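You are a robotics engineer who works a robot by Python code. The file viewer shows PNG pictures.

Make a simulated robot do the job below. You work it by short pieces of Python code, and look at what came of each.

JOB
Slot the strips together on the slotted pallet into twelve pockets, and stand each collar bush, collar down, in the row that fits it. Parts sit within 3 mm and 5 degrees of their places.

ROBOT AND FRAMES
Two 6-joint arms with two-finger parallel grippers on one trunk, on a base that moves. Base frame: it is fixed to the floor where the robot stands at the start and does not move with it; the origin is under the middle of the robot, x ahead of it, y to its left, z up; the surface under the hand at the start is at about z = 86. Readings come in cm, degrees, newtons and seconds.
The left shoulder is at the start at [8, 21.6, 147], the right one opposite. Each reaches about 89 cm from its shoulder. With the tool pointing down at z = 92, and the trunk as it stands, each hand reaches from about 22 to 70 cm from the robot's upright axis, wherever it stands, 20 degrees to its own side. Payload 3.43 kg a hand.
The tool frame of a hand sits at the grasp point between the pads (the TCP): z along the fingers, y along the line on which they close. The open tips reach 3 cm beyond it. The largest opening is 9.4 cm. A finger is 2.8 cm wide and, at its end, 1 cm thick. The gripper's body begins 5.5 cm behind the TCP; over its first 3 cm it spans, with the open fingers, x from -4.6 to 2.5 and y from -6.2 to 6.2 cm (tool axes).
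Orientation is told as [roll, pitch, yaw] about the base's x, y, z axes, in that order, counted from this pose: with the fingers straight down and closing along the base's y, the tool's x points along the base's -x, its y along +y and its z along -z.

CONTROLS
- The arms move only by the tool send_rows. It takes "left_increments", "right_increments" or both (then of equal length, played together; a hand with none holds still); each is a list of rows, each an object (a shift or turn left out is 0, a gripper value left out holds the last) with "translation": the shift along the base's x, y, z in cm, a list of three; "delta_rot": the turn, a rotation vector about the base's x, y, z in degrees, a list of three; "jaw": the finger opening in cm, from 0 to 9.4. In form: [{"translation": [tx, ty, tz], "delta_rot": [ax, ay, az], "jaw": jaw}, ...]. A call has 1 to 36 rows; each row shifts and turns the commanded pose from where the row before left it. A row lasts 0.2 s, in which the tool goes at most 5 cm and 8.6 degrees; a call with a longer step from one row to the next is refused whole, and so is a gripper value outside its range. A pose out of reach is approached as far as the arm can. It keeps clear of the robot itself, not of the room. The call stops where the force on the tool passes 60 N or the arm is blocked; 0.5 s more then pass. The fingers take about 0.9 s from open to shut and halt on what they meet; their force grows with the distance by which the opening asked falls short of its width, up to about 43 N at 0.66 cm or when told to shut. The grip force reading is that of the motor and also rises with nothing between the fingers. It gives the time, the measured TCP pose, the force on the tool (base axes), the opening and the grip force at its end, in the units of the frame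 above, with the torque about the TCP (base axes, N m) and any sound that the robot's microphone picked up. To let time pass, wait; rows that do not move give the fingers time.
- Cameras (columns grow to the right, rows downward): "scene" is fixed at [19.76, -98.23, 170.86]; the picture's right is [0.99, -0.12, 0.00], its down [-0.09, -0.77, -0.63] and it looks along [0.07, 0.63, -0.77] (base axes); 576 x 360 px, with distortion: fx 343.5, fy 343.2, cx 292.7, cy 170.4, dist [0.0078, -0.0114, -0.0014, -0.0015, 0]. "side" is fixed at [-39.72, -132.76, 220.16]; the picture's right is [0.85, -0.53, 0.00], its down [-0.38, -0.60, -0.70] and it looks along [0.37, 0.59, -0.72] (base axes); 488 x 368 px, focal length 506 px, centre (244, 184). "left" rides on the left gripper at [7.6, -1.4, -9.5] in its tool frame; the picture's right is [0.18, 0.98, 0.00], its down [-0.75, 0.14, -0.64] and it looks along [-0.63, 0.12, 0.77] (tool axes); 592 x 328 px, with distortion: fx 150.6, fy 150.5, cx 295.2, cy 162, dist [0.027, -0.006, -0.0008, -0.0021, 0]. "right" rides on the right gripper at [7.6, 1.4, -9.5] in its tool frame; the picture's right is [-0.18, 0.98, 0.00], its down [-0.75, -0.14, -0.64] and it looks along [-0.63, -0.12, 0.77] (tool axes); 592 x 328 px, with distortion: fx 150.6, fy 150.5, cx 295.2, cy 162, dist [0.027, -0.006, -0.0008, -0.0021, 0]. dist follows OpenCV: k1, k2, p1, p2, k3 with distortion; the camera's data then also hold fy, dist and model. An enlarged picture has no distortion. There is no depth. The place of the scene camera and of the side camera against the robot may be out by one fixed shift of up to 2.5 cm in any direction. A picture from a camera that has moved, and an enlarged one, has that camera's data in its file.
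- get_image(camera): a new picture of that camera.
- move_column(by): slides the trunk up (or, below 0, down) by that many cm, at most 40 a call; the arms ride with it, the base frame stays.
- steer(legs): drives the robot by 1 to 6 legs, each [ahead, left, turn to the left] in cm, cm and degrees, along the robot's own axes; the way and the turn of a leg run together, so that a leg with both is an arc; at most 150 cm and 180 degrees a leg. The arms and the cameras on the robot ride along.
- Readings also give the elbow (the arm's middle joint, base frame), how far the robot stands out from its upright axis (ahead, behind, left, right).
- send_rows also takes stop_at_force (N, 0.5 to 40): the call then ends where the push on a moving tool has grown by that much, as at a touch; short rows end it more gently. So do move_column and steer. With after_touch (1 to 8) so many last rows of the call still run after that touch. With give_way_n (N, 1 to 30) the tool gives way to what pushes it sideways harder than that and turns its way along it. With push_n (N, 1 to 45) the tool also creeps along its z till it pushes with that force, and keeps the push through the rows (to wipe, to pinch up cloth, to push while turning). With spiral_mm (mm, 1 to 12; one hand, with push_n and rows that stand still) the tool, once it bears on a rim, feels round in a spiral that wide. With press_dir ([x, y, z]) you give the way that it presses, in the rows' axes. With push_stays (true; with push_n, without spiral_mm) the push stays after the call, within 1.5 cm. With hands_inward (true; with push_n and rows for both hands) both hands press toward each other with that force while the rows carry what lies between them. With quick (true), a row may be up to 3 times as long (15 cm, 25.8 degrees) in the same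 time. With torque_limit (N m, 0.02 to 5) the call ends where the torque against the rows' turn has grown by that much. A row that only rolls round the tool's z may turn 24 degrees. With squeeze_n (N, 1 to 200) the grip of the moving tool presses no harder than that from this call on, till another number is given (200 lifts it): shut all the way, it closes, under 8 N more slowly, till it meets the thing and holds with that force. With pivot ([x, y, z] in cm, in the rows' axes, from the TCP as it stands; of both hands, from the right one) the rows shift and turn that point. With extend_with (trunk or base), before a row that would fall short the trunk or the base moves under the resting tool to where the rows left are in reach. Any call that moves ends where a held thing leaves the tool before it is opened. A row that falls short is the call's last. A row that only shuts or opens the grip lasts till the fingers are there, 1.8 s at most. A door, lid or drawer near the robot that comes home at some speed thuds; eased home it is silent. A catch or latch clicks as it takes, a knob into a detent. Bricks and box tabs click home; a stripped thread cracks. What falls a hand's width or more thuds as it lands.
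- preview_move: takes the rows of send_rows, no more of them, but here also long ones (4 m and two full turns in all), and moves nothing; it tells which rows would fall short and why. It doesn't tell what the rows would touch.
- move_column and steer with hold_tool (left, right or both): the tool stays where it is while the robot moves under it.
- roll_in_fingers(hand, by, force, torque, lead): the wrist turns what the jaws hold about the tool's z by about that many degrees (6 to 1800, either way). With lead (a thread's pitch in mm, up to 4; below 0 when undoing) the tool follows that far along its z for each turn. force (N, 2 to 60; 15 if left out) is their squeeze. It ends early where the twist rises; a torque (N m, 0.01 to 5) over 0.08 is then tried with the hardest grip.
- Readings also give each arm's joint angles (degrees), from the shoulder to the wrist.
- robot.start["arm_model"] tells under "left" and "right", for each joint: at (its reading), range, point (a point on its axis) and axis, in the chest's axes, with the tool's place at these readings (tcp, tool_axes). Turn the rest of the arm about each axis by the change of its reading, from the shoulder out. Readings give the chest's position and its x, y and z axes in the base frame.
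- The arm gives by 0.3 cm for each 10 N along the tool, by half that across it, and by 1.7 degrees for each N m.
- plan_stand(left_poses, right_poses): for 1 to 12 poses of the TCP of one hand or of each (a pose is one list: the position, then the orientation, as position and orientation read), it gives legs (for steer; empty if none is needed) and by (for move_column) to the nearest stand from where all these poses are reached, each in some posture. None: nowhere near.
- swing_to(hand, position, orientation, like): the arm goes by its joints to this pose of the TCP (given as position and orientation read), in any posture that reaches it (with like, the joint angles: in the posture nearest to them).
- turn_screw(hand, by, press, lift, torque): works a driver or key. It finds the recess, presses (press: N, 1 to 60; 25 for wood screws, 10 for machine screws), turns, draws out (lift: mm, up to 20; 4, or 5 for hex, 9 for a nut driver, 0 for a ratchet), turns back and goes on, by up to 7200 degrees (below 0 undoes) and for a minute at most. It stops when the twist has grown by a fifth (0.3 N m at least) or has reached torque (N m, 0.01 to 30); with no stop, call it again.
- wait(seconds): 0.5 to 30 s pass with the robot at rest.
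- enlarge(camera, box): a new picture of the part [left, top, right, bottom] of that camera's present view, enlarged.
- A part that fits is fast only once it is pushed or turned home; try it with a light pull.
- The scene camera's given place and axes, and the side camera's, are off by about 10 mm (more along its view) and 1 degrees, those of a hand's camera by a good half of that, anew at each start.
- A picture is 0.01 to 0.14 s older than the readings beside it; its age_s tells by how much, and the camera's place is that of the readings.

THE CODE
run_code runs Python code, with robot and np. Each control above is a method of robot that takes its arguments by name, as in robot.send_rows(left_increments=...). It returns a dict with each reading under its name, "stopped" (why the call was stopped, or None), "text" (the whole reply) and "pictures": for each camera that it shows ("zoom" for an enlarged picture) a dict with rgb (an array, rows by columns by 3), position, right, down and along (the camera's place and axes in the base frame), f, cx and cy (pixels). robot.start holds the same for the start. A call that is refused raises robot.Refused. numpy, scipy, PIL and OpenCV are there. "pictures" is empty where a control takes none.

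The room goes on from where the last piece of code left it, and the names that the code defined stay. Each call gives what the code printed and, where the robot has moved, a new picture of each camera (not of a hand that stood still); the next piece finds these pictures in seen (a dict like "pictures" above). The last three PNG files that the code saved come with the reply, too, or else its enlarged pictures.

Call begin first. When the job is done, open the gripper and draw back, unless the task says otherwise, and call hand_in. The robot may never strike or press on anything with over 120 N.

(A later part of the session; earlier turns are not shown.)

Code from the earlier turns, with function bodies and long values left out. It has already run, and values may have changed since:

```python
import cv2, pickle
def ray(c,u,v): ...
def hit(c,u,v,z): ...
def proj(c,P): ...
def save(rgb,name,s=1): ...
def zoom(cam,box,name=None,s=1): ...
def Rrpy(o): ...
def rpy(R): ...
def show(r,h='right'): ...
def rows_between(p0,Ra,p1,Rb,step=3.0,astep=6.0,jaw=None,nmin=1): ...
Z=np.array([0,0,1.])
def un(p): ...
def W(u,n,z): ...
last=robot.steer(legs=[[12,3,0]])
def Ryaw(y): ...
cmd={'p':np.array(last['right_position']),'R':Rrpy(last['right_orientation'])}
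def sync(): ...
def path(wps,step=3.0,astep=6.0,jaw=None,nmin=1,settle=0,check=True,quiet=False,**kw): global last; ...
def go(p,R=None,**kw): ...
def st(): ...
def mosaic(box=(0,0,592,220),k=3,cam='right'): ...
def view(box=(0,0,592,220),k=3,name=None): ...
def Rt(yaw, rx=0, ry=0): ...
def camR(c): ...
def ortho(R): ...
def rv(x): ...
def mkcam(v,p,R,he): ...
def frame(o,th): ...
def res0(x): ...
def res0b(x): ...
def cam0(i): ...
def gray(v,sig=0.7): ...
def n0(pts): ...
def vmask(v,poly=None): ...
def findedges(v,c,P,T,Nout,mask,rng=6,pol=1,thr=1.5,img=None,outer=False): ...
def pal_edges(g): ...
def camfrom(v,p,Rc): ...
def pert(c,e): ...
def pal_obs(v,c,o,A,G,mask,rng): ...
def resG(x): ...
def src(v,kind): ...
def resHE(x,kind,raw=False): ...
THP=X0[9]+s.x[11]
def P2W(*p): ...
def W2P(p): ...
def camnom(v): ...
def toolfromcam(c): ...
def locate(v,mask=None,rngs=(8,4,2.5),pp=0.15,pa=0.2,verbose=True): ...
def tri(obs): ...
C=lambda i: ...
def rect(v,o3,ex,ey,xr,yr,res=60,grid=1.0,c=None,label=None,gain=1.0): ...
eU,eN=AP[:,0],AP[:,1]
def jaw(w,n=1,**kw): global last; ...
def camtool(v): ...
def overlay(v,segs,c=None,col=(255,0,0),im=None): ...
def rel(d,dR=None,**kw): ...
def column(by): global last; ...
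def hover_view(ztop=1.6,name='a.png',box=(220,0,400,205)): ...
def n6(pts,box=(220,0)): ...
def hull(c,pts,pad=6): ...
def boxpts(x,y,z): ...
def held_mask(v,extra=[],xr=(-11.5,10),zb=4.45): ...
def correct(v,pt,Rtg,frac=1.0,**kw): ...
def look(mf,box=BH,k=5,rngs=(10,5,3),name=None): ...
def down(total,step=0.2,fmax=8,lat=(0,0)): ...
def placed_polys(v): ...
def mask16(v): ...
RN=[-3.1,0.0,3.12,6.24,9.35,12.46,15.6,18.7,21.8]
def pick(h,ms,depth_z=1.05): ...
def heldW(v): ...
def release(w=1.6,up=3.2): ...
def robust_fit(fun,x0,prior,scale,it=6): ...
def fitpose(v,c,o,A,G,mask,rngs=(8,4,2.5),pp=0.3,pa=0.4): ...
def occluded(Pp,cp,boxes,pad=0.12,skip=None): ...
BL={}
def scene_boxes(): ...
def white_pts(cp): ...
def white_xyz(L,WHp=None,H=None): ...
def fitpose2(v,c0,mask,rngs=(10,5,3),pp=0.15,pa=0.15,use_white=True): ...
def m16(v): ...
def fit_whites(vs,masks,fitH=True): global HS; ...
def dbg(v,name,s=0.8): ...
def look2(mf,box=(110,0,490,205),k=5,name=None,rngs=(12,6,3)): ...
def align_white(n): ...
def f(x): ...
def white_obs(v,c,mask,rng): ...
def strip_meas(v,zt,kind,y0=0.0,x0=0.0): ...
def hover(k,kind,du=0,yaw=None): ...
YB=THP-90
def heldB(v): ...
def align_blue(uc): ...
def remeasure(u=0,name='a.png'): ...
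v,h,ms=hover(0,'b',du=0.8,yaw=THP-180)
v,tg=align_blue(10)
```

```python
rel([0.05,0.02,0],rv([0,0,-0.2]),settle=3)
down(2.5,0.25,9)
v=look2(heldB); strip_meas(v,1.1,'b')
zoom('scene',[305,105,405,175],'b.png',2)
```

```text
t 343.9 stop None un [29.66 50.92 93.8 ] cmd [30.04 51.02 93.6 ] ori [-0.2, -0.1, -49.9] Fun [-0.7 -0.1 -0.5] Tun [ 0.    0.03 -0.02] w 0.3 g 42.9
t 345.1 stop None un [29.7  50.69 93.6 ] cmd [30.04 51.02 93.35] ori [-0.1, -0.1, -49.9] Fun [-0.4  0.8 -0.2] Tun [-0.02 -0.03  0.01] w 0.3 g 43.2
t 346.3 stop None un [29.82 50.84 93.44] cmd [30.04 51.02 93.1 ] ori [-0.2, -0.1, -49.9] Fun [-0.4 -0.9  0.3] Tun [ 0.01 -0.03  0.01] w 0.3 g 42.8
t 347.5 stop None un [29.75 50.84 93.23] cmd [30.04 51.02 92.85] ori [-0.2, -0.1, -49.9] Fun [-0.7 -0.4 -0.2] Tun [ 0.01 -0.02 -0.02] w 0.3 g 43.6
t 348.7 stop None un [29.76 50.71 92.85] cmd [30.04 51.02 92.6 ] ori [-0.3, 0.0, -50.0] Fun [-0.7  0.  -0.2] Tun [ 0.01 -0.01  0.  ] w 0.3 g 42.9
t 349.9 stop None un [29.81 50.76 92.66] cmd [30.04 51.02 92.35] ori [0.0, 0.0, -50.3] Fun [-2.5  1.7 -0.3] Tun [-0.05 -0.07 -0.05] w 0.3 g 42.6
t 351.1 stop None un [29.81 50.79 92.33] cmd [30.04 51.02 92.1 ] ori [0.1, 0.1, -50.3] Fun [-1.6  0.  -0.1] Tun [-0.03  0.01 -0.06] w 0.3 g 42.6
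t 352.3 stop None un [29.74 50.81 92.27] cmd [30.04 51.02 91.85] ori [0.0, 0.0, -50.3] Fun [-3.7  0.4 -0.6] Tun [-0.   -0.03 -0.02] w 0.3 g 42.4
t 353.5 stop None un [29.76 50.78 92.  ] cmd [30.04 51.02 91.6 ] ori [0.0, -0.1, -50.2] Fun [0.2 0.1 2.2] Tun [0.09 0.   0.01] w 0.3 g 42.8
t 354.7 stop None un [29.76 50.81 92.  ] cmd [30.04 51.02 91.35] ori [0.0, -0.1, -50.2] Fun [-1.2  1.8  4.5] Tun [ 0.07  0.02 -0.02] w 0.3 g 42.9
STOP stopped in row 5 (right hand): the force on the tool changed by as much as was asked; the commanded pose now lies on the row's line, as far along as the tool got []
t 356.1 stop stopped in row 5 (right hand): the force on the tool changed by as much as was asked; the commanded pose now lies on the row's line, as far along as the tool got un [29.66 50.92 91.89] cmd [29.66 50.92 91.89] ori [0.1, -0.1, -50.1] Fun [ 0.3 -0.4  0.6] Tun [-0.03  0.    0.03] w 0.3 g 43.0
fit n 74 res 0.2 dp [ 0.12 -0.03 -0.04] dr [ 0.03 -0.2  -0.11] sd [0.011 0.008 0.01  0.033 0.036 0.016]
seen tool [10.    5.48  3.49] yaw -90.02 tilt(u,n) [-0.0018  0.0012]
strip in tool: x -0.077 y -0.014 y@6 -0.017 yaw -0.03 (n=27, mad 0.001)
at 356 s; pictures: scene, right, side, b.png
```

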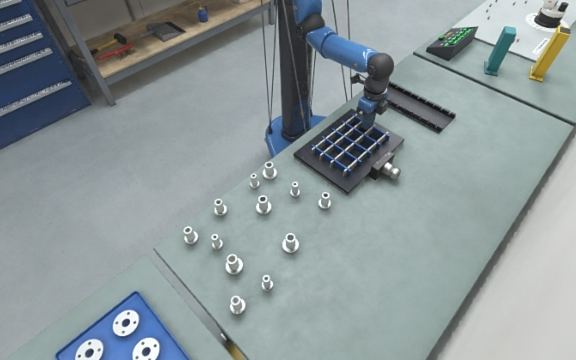

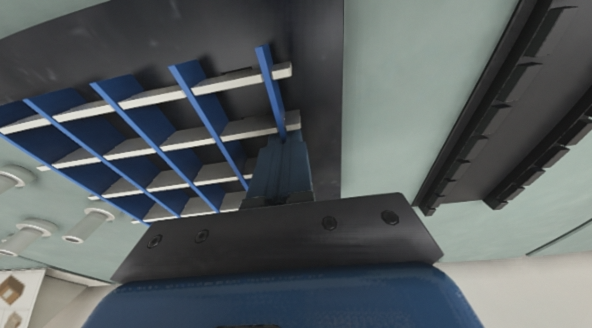

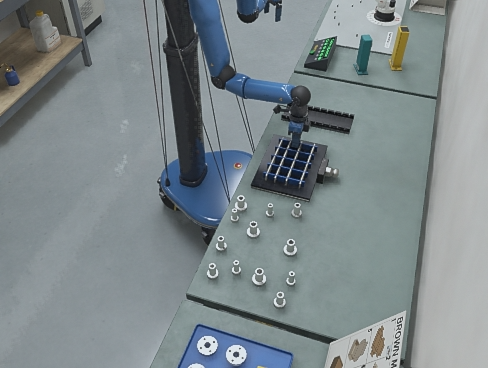

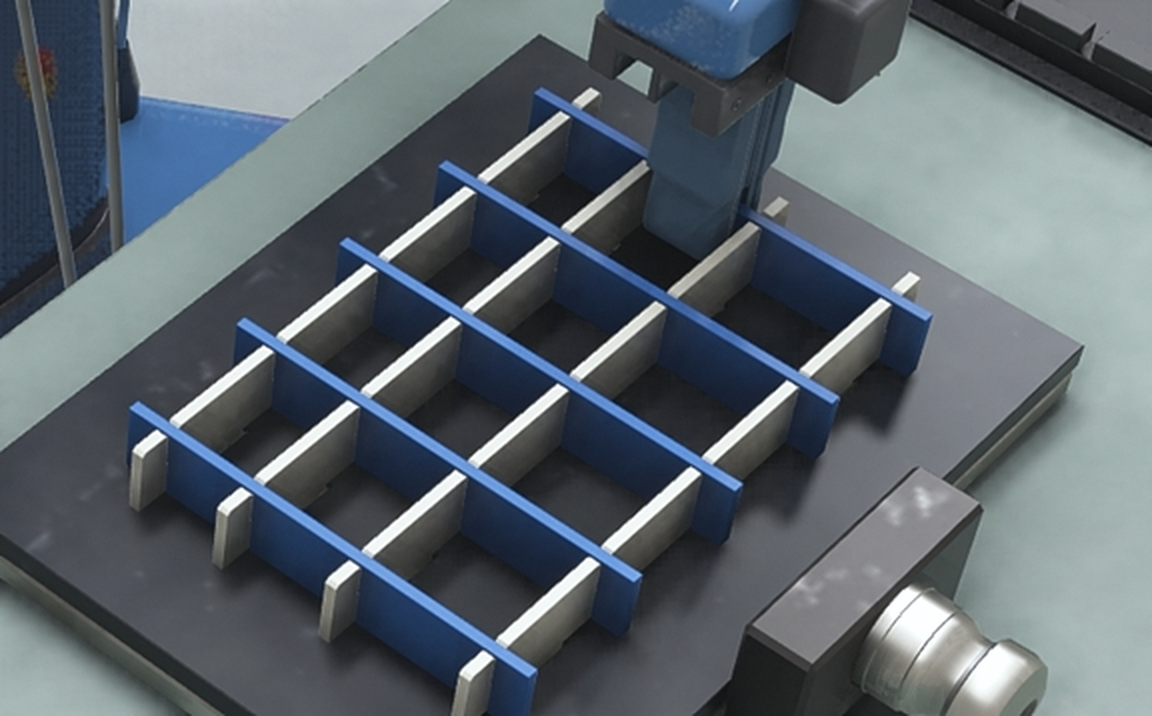

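```python
jaw(1.6,2); rel([0,0,3.5],step=0.8,stop_at_force=6); BL[10]=1
v=remeasure(0)
zoom('scene',[305,105,405,175],'b.png',2)
go(P2W(5,5,11.5),settle=1)
def drive(legs):
    global last
    last=robot.steer(legs=legs); sync(); st(); print(un(last['chest position']).round(1),last['robot x, y, heading'])
column(3.5)
drive([[0,-33,0]])
```

```text
t 357.1 stop None un [29.67 50.94 91.86] cmd [29.66 50.92 91.89] ori [0.0, -0.1, -50.1] Fun [-0.   0.9 -0.2] Tun [-0.    0.04 -0.06] w 1.58 g 0.0
t 358.9 stop None un [29.85 51.05 95.39] cmd [29.66 50.92 95.39] ori [0.0, -0.1, -50.1] Fun [-0.1 -0.1 -0.4] Tun [-0.03 -0.01  0.02] w 1.58 g 0.0
t 360.4 stop None un [19.84 50.22 98.11] cmd [19.75 50.19 98.37] ori [0.0, -0.1, -50.1] Fun [ 0.9 -0.3  0.4] Tun [-0.    0.05 -0.01] w 1.58 g 0.1
fit n 83 res 0.03 dp [ 0.02 -0.01  0.06] dr [ 0.11  0.05 -0.13] sd [0.015 0.016 0.005 0.035 0.028 0.01 ]
H 2.52 {12.6: [-0.0, 0.0734, 0.003], 7.6: [0.0, 0.0443, 0.0028], 3.4: [0.0, 0.0227, 0.0029], 0.0: [0.0, 0.0075, 0.0031]} res 0.11 82
H 2.52 {12.6: [-0.0, 0.0744, 0.0028], 7.6: [0.0, 0.0439, 0.0028], 3.4: [0.0, 0.0225, 0.003], 0.0: [0.0, 0.0075, 0.0031]} res 0.11 82
fit n 165 res 0.1 dp [ 0.01 -0.01  0.07] dr [ 0.13  0.07 -0.13] sd [0.011 0.012 0.004 0.027 0.02  0.009]
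t 361.6 stop None un [24.58 50.37 99.63] cmd [24.75 50.3  99.87] ori [0.0, -0.1, -50.1] Fun [-0.1  0.  -0.2] Tun [-0.02 -0.01 -0.01] w 1.58 g 0.1
t 362.7 stop None un [ 24.55  50.49 103.12] cmd [ 24.75  50.3  103.37] ori [0.0, 0.0, -50.1] Fun [-0.   0.5 -0.1] Tun [0.   0.01 0.02] w 1.58 g 0.1
[47.39, 35.64, 149.24]
t 365.6 stop None un [ -7.69  49.84 103.1 ] cmd [ -7.69  49.84 103.1 ] ori [0.0, -0.1, -50.5] Fun [-0.5 -0.   0.1] Tun [-0.01  0.02 -0.02] w 1.58 g 0.1
[ 26.7   3.6 149.3] [22.79, 14.98, -50.4]
at 366 s; pictures: scene, right, left, side, a.png, b.png
```

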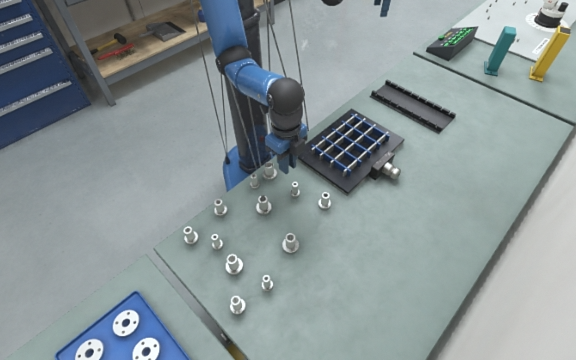

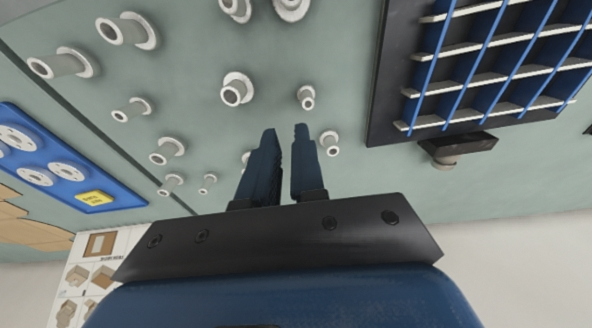

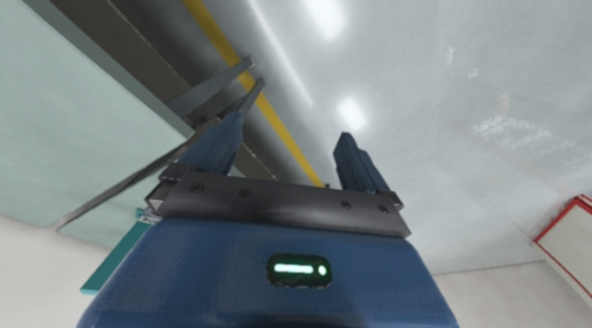

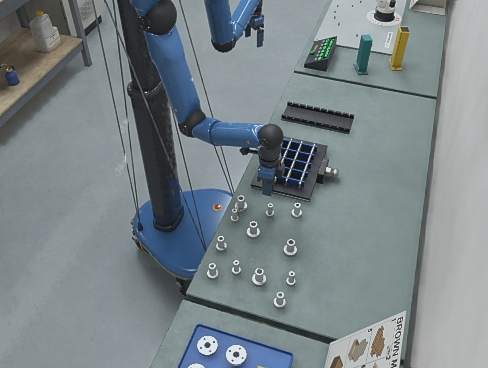

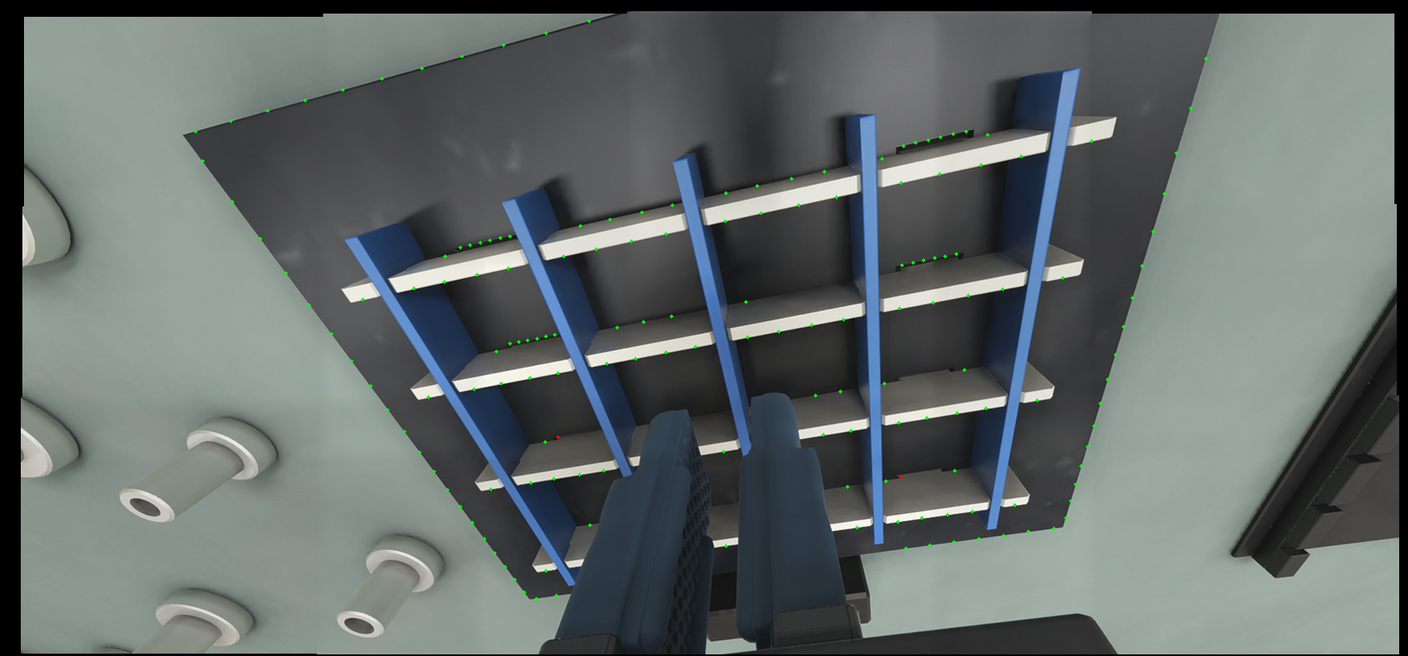

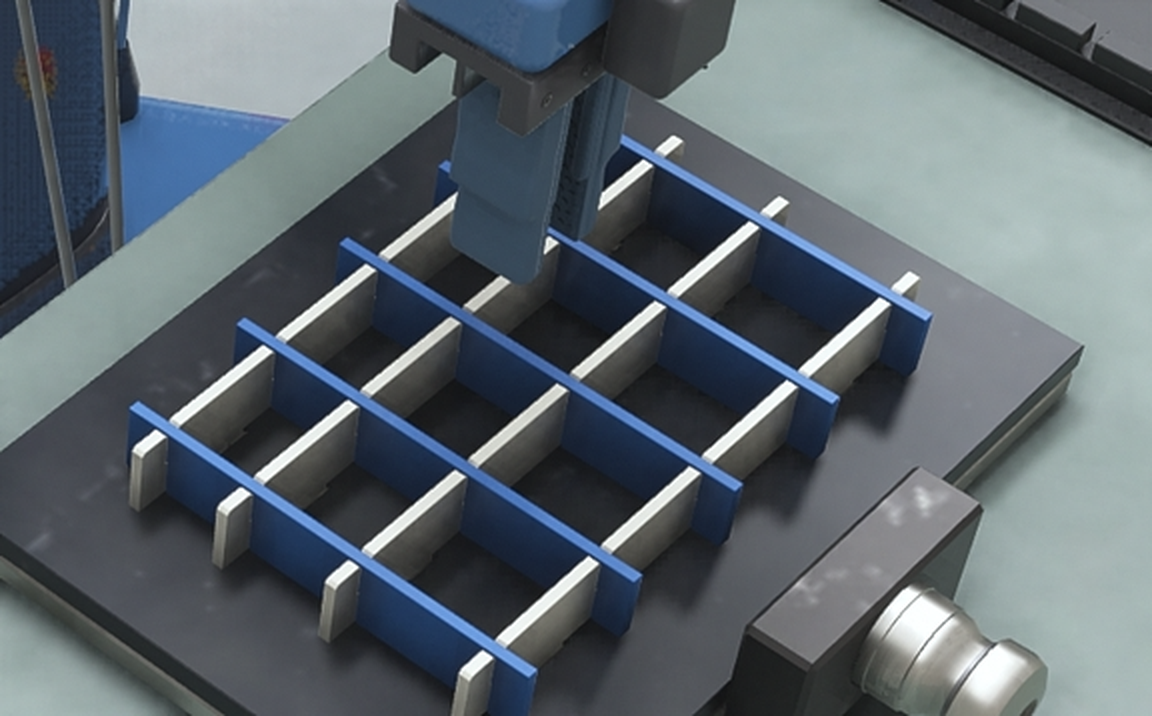

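```python
go(W(1,46,102),Ryaw(YB),settle=3); s1=view((0,0,592,210),k=3,name='a.png'); fitpose2(s1,camnom(s1),m16(s1),(14,7,3),pp=0.4,pa=0.3)
go(W(-13,45,102),Ryaw(YB),settle=3); s2=view((0,0,592,210),k=3,name='b.png'); s2['c']=camnom(s2)
go(W(-24,53,101),Ryaw(YB),settle=3); s3=view((0,0,592,210),k=3,name='c.png'); s3['c']=camnom(s3)
```

```text
t 367.3 stop None un [  1.17  46.12 102.16] cmd [  1.  46. 102.] ori [0.1, -0.1, -50.0] Fun [ 0.2 -0.6 -0.4] Tun [-0.01  0.02  0.02] w 1.58 g 0.2
fit n 146 res 0.12 dp [-0.07  0.13  0.02] dr [ 0.12 -0.02  0.03] sd [0.037 0.048 0.021 0.055 0.044 0.033]
t 369.2 stop None un [-13.23  45.01 102.28] cmd [-13.  45. 102.] ori [0.1, -0.1, -50.0] Fun [ 0.4 -0.  -0.7] Tun [-0.01  0.01 -0.01] w 1.58 g 0.1
t 371.1 stop None un [-24.18  52.96 101.22] cmd [-24.  53. 101.] ori [0.1, -0.1, -50.0] Fun [-0.  -0.4  0.6] Tun [-0.03  0.02  0.02] w 1.58 g 0.1
at 371 s; pictures: scene, right, side, a.png, b.png, c.png
```

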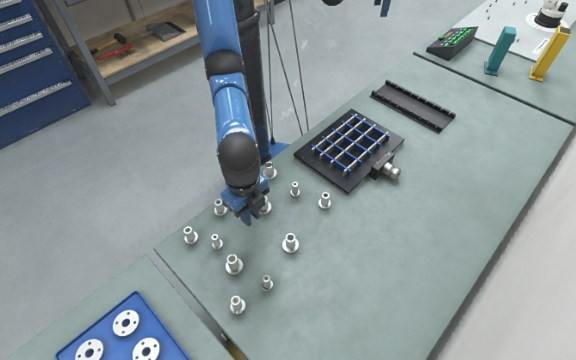

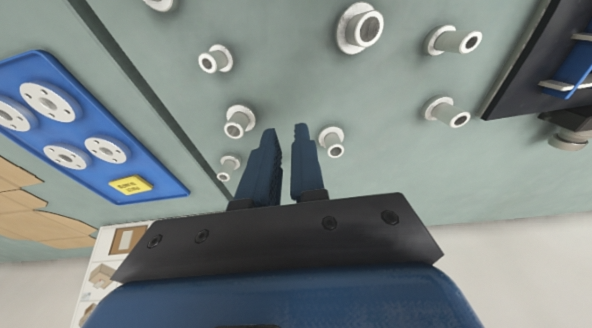

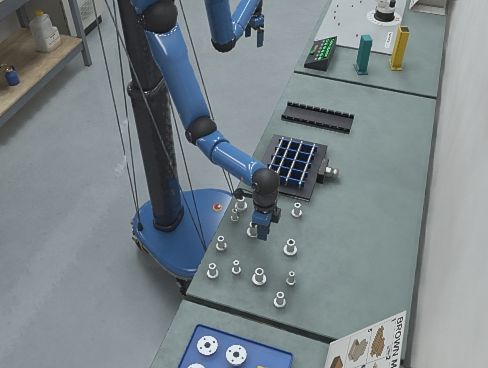

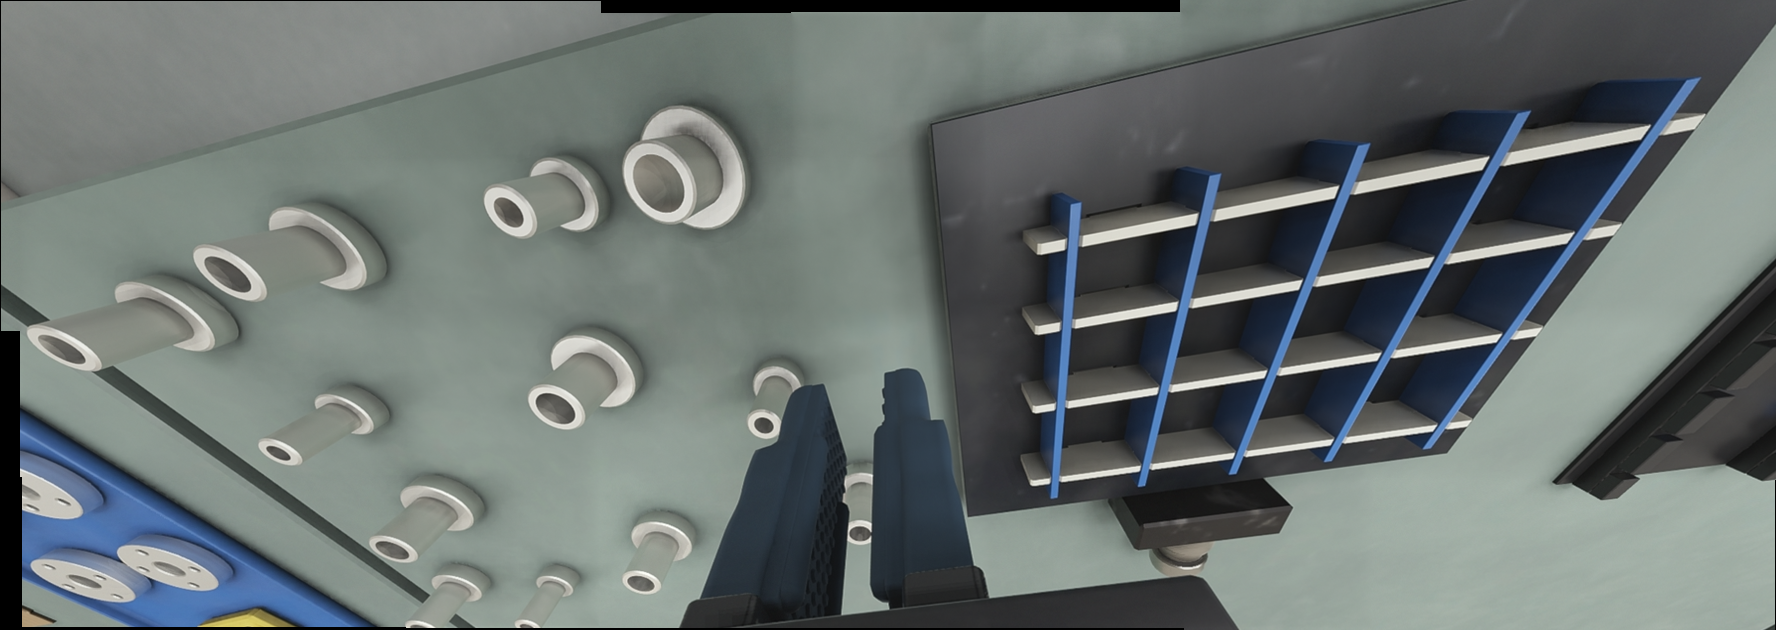

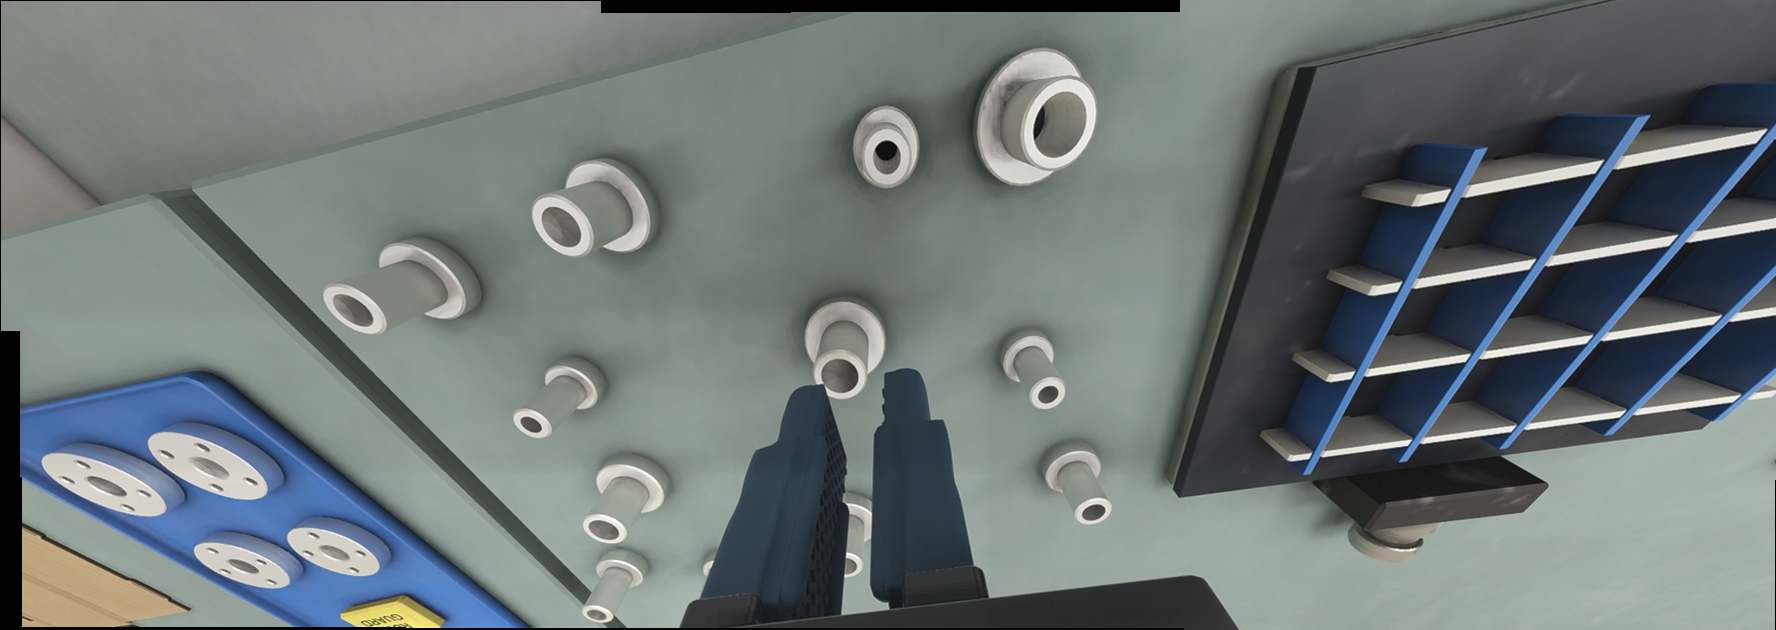

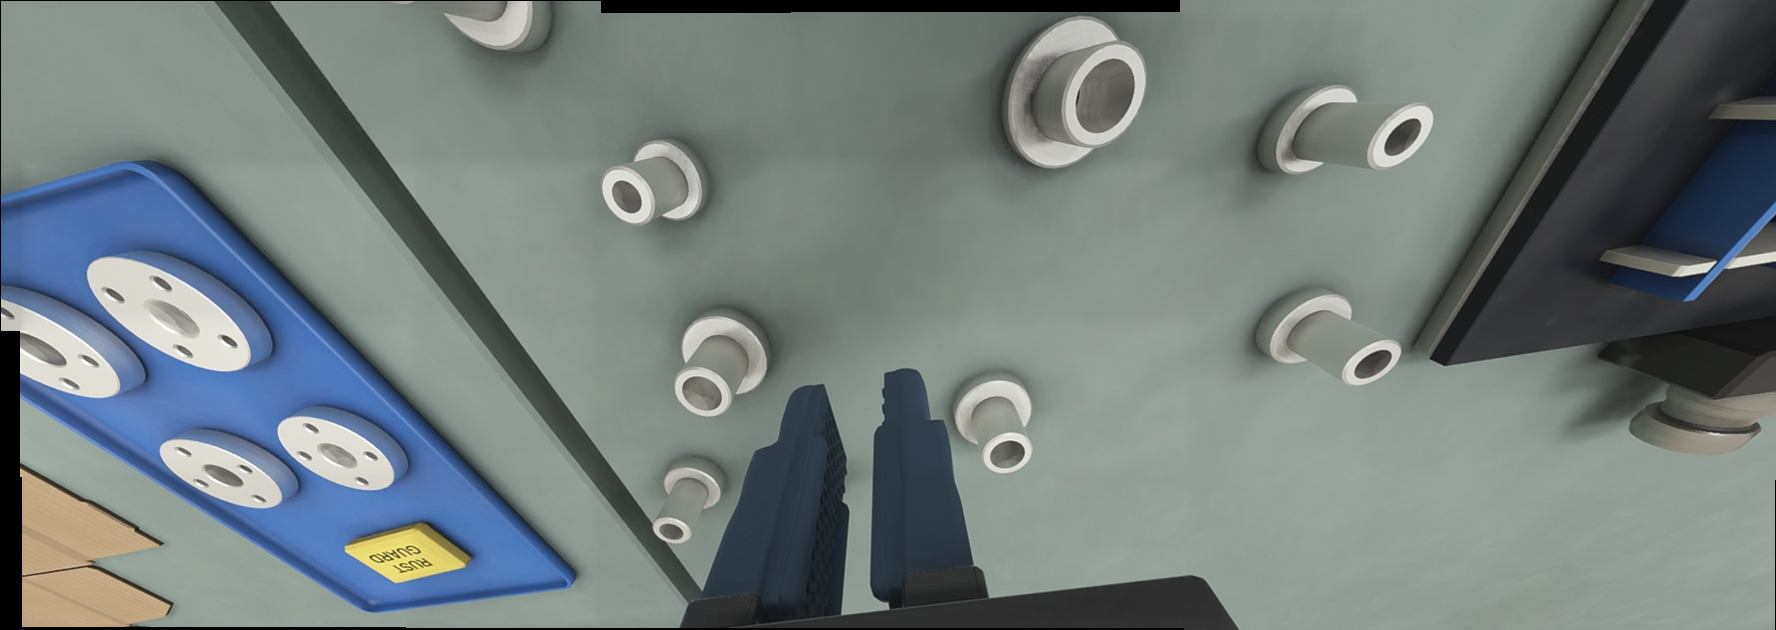

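```python
B={'A':[(s1,(659,181)),(s2,(1058,123))],'B':[(s1,(510,211)),(s2,(886,158))],'C':[(s1,(230,272)),(s2,(563,225))],'D':[(s1,(64,347)),(s2,(355,308))],
'E':[(s1,(557,407)),(s2,(840,375)),(s3,(1104,94))],'F':[(s1,(764,424)),(s2,(1047,392)),(s3,(1401,136))],'G':[(s1,(860,532)),(s2,(1093,510)),(s3,(1372,362))],
'H':[(s1,(280,451)),(s2,(532,422)),(s3,(628,195))],'I':[(s1,(393,548)),(s2,(605,527)),(s3,(703,391))],'J':[(s1,(642,580)),(s3,(1007,452))],'K':[(s2,(598,612)),(s3,(672,529))]}
BP={}
for k,ob in B.items():
    p,e=tri([(v['c'],q) for v,q in ob]); BP[k]=p; print(k,W2P(p).round(2),un(p).round(1),e)
zt=np.mean([p[2] for p in BP.values()]); print(zt)
BP['L']=hit(s1['c'],529,627,zt); print(W2P(BP['L']),un(BP['L']))
ims=[];ims2=[]
for k,v in [('A',s2),('B',s2),('C',s2),('D',s2),('E',s3),('F',s3),('G',s3),('H',s3),('I',s3),('J',s3),('K',s3),('L',s1)]:
    ims.append(rect(v,BP[k],eU,eN,(-2.5,2.5),(-2.5,2.5),res=55,label=k,grid=0.5))
    ims2.append(rect(v,BP[k]*[1,1,0]+Z*86.9,eU,eN,(-2.5,2.5),(-2.5,2.5),res=55,label=k,grid=0.5))
save(np.vstack([np.hstack(ims[:6]),np.hstack(ims[6:]),np.hstack(ims2[:6]),np.hstack(ims2[6:])]),'a.png')
```

```text
A [-25.26  -4.95   2.89] [-5.3 39.7 91.3] [np.float64(0.9), np.float64(1.0)]
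B [-31.29  -5.07   2.88] [-11.3  39.5  91.2] [np.float64(1.5), np.float64(1.5)]
C [-43.98  -5.25   2.91] [-24.   39.   91.3] [np.float64(0.7), np.float64(0.6)]
D [-54.74  -4.04   2.93] [-34.8  40.   91.3] [np.float64(0.3), np.float64(0.3)]
E [-34.96   2.78   2.95] [-15.2  47.3  91.3] [np.float64(1.2), np.float64(1.6), np.float64(3.7)]
F [-25.14   5.6    2.98] [-5.4 50.3 91.3] [np.float64(0.7), np.float64(0.7), np.float64(1.6)]
G [-22.01  14.32   2.99] [-2.4 59.1 91.4] [np.float64(0.4), np.float64(0.6), np.float64(0.8)]
H [-51.21   2.49   2.91] [-31.4  46.6  91.3] [np.float64(1.0), np.float64(0.5), np.float64(2.0)]
I [-52.01  10.21   2.88] [-32.4  54.3  91.2] [np.float64(0.3), np.float64(0.6), np.float64(1.1)]
J [-38.11  16.42   2.78] [-18.6  60.8  91.1] [np.float64(0.3), np.float64(0.4)]
K [-57.96  18.58   2.73] [-38.5  62.6  91.1] [np.float64(0.6), np.float64(0.8)]
91.25810539259196
[-49.609963    19.97286323   2.89235408] [-30.15641202  64.13652958  91.25810539]
at 371 s; pictures: a.png
```

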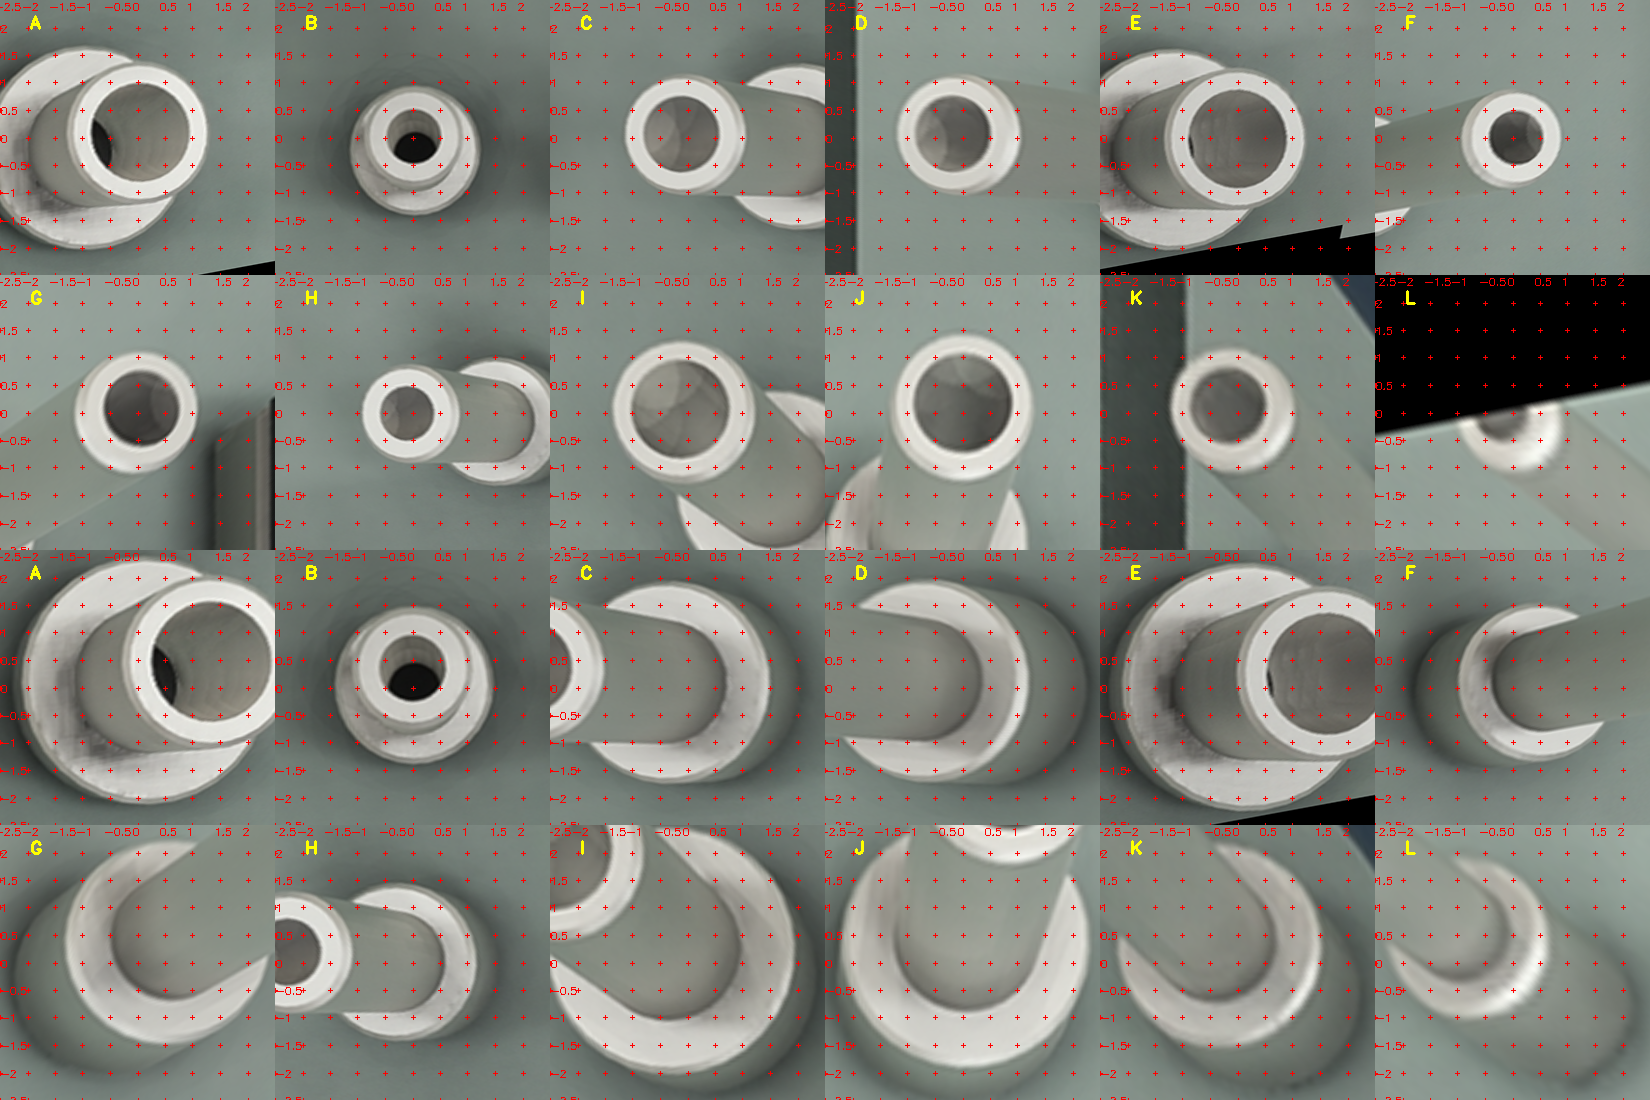

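```python
SZ=dict(A=2,E=2,I=2,J=2,C=1,D=1,G=1,K=1,B=0,F=0,H=0,L=0)
ZTOP=91.27
def bush_hover(k,w,dz=4.3):
    p=BP[k].copy(); p[2]=ZTOP+dz
    q=cmd['p'].copy(); zc=max(q[2],ZTOP+6.5)
    path([(np.r_[q[:2],zc],Ryaw(YB)),(np.r_[p[:2],ZTOP+6.5],None)],step=2.5,jaw=w,quiet=True)
    go(p,step=1,settle=3)
    v=view((235,55,350,175),k=6); v['c']=camnom(v); return v
v=bush_hover('E',4.4); save(v['rgb'],'a.png',1.5); vE=v
```

```text
t 374.9 stop None un [-15.31  47.24  95.83] cmd [-15.15  47.25  95.57] ori [0.1, -0.1, -50.0] Fun [-0.4 -0.   0.2] Tun [0.02 0.01 0.03] w 4.42 g 0.0
at 375 s; pictures: scene, right, side, a.png
```

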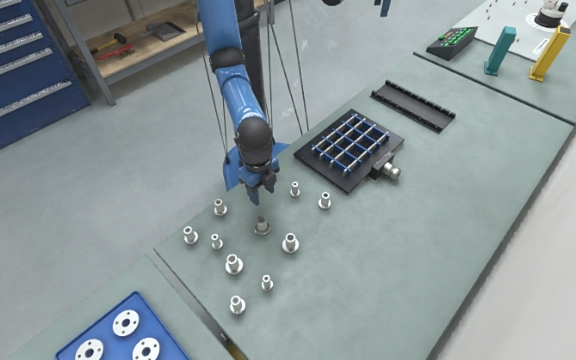

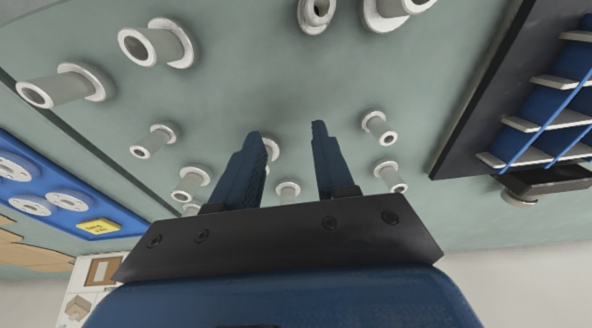

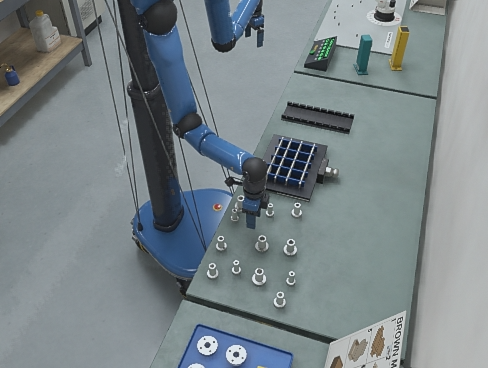

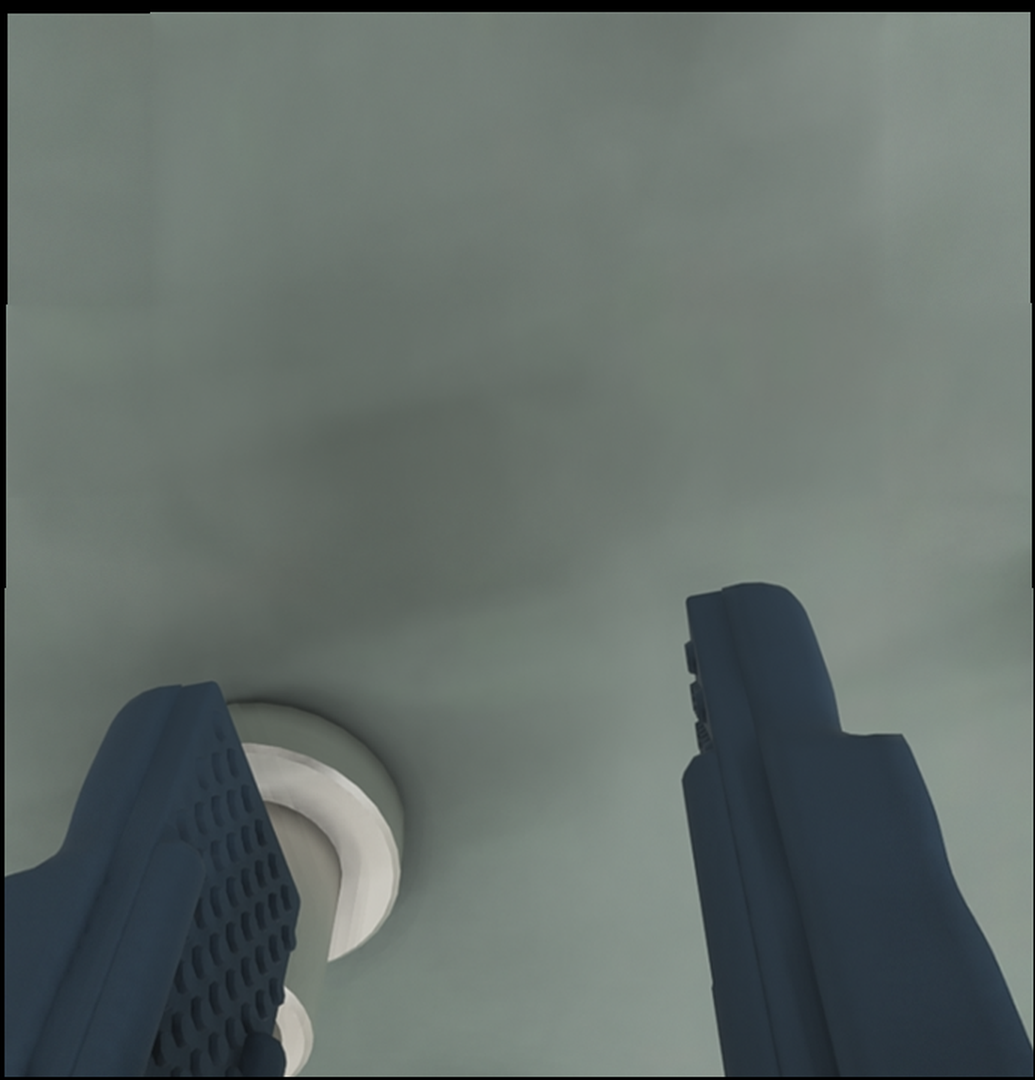

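```python
rel([0,0,3],step=1); jaw(1.6,2)
go(W(-10,49,102),Ryaw(YB),settle=3); s4=view((0,0,592,210),k=3,name='a.png'); s4['c']=camnom(s4)
go(W(-22,57,101),Ryaw(YB),settle=3); s5=view((0,0,592,210),k=3,name='b.png'); s5['c']=camnom(s5)
def mark(v,name):
    im=v['rgb'].copy()
    for k,p in BP.items():
        q=proj(v['c'],p)[0]
        if (p-v['c']['position'])@v['c']['along']>1: cv2.drawMarker(im,tuple(q.round().astype(int)),(255,0,0),cv2.MARKER_CROSS,12,1); cv2.putText(im,k,tuple((q+[8,-8]).round().astype(int)),0,0.6,(255,0,0),2)
    save(im,name)
mark(s4,'a.png'); mark(s5,'b.png')
zoom('scene',[160,100,420,330],'c.png',2)
```

```text
t 375.9 stop None un [-15.23  47.14  98.66] cmd [-15.15  47.25  98.57] ori [0.1, -0.1, -50.0] Fun [1.4 0.  0.5] Tun [-0.   -0.03  0.  ] w 4.42 g 0.1
t 376.9 stop None un [-15.23  47.17  98.65] cmd [-15.15  47.25  98.57] ori [0.1, -0.1, -50.0] Fun [-0.3 -0.3  0.1] Tun [-0.02 -0.01 -0.02] w 1.59 g 0.0
t 378.2 stop None un [ -9.94  48.89 102.14] cmd [-10.  49. 102.] ori [-0.1, -0.1, -50.2] Fun [ 0.7  0.6 -0.4] Tun [-0.02 -0.06 -0.02] w 1.59 g 0.1
t 380.1 stop None un [-21.92  56.8  101.05] cmd [-22.  57. 101.] ori [0.1, 0.0, -50.0] Fun [ 0.1 -1.  -0.6] Tun [ 0.    0.   -0.01] w 1.59 g 0.0
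at 380 s; pictures: scene, right, side, a.png, b.png, c.png
```

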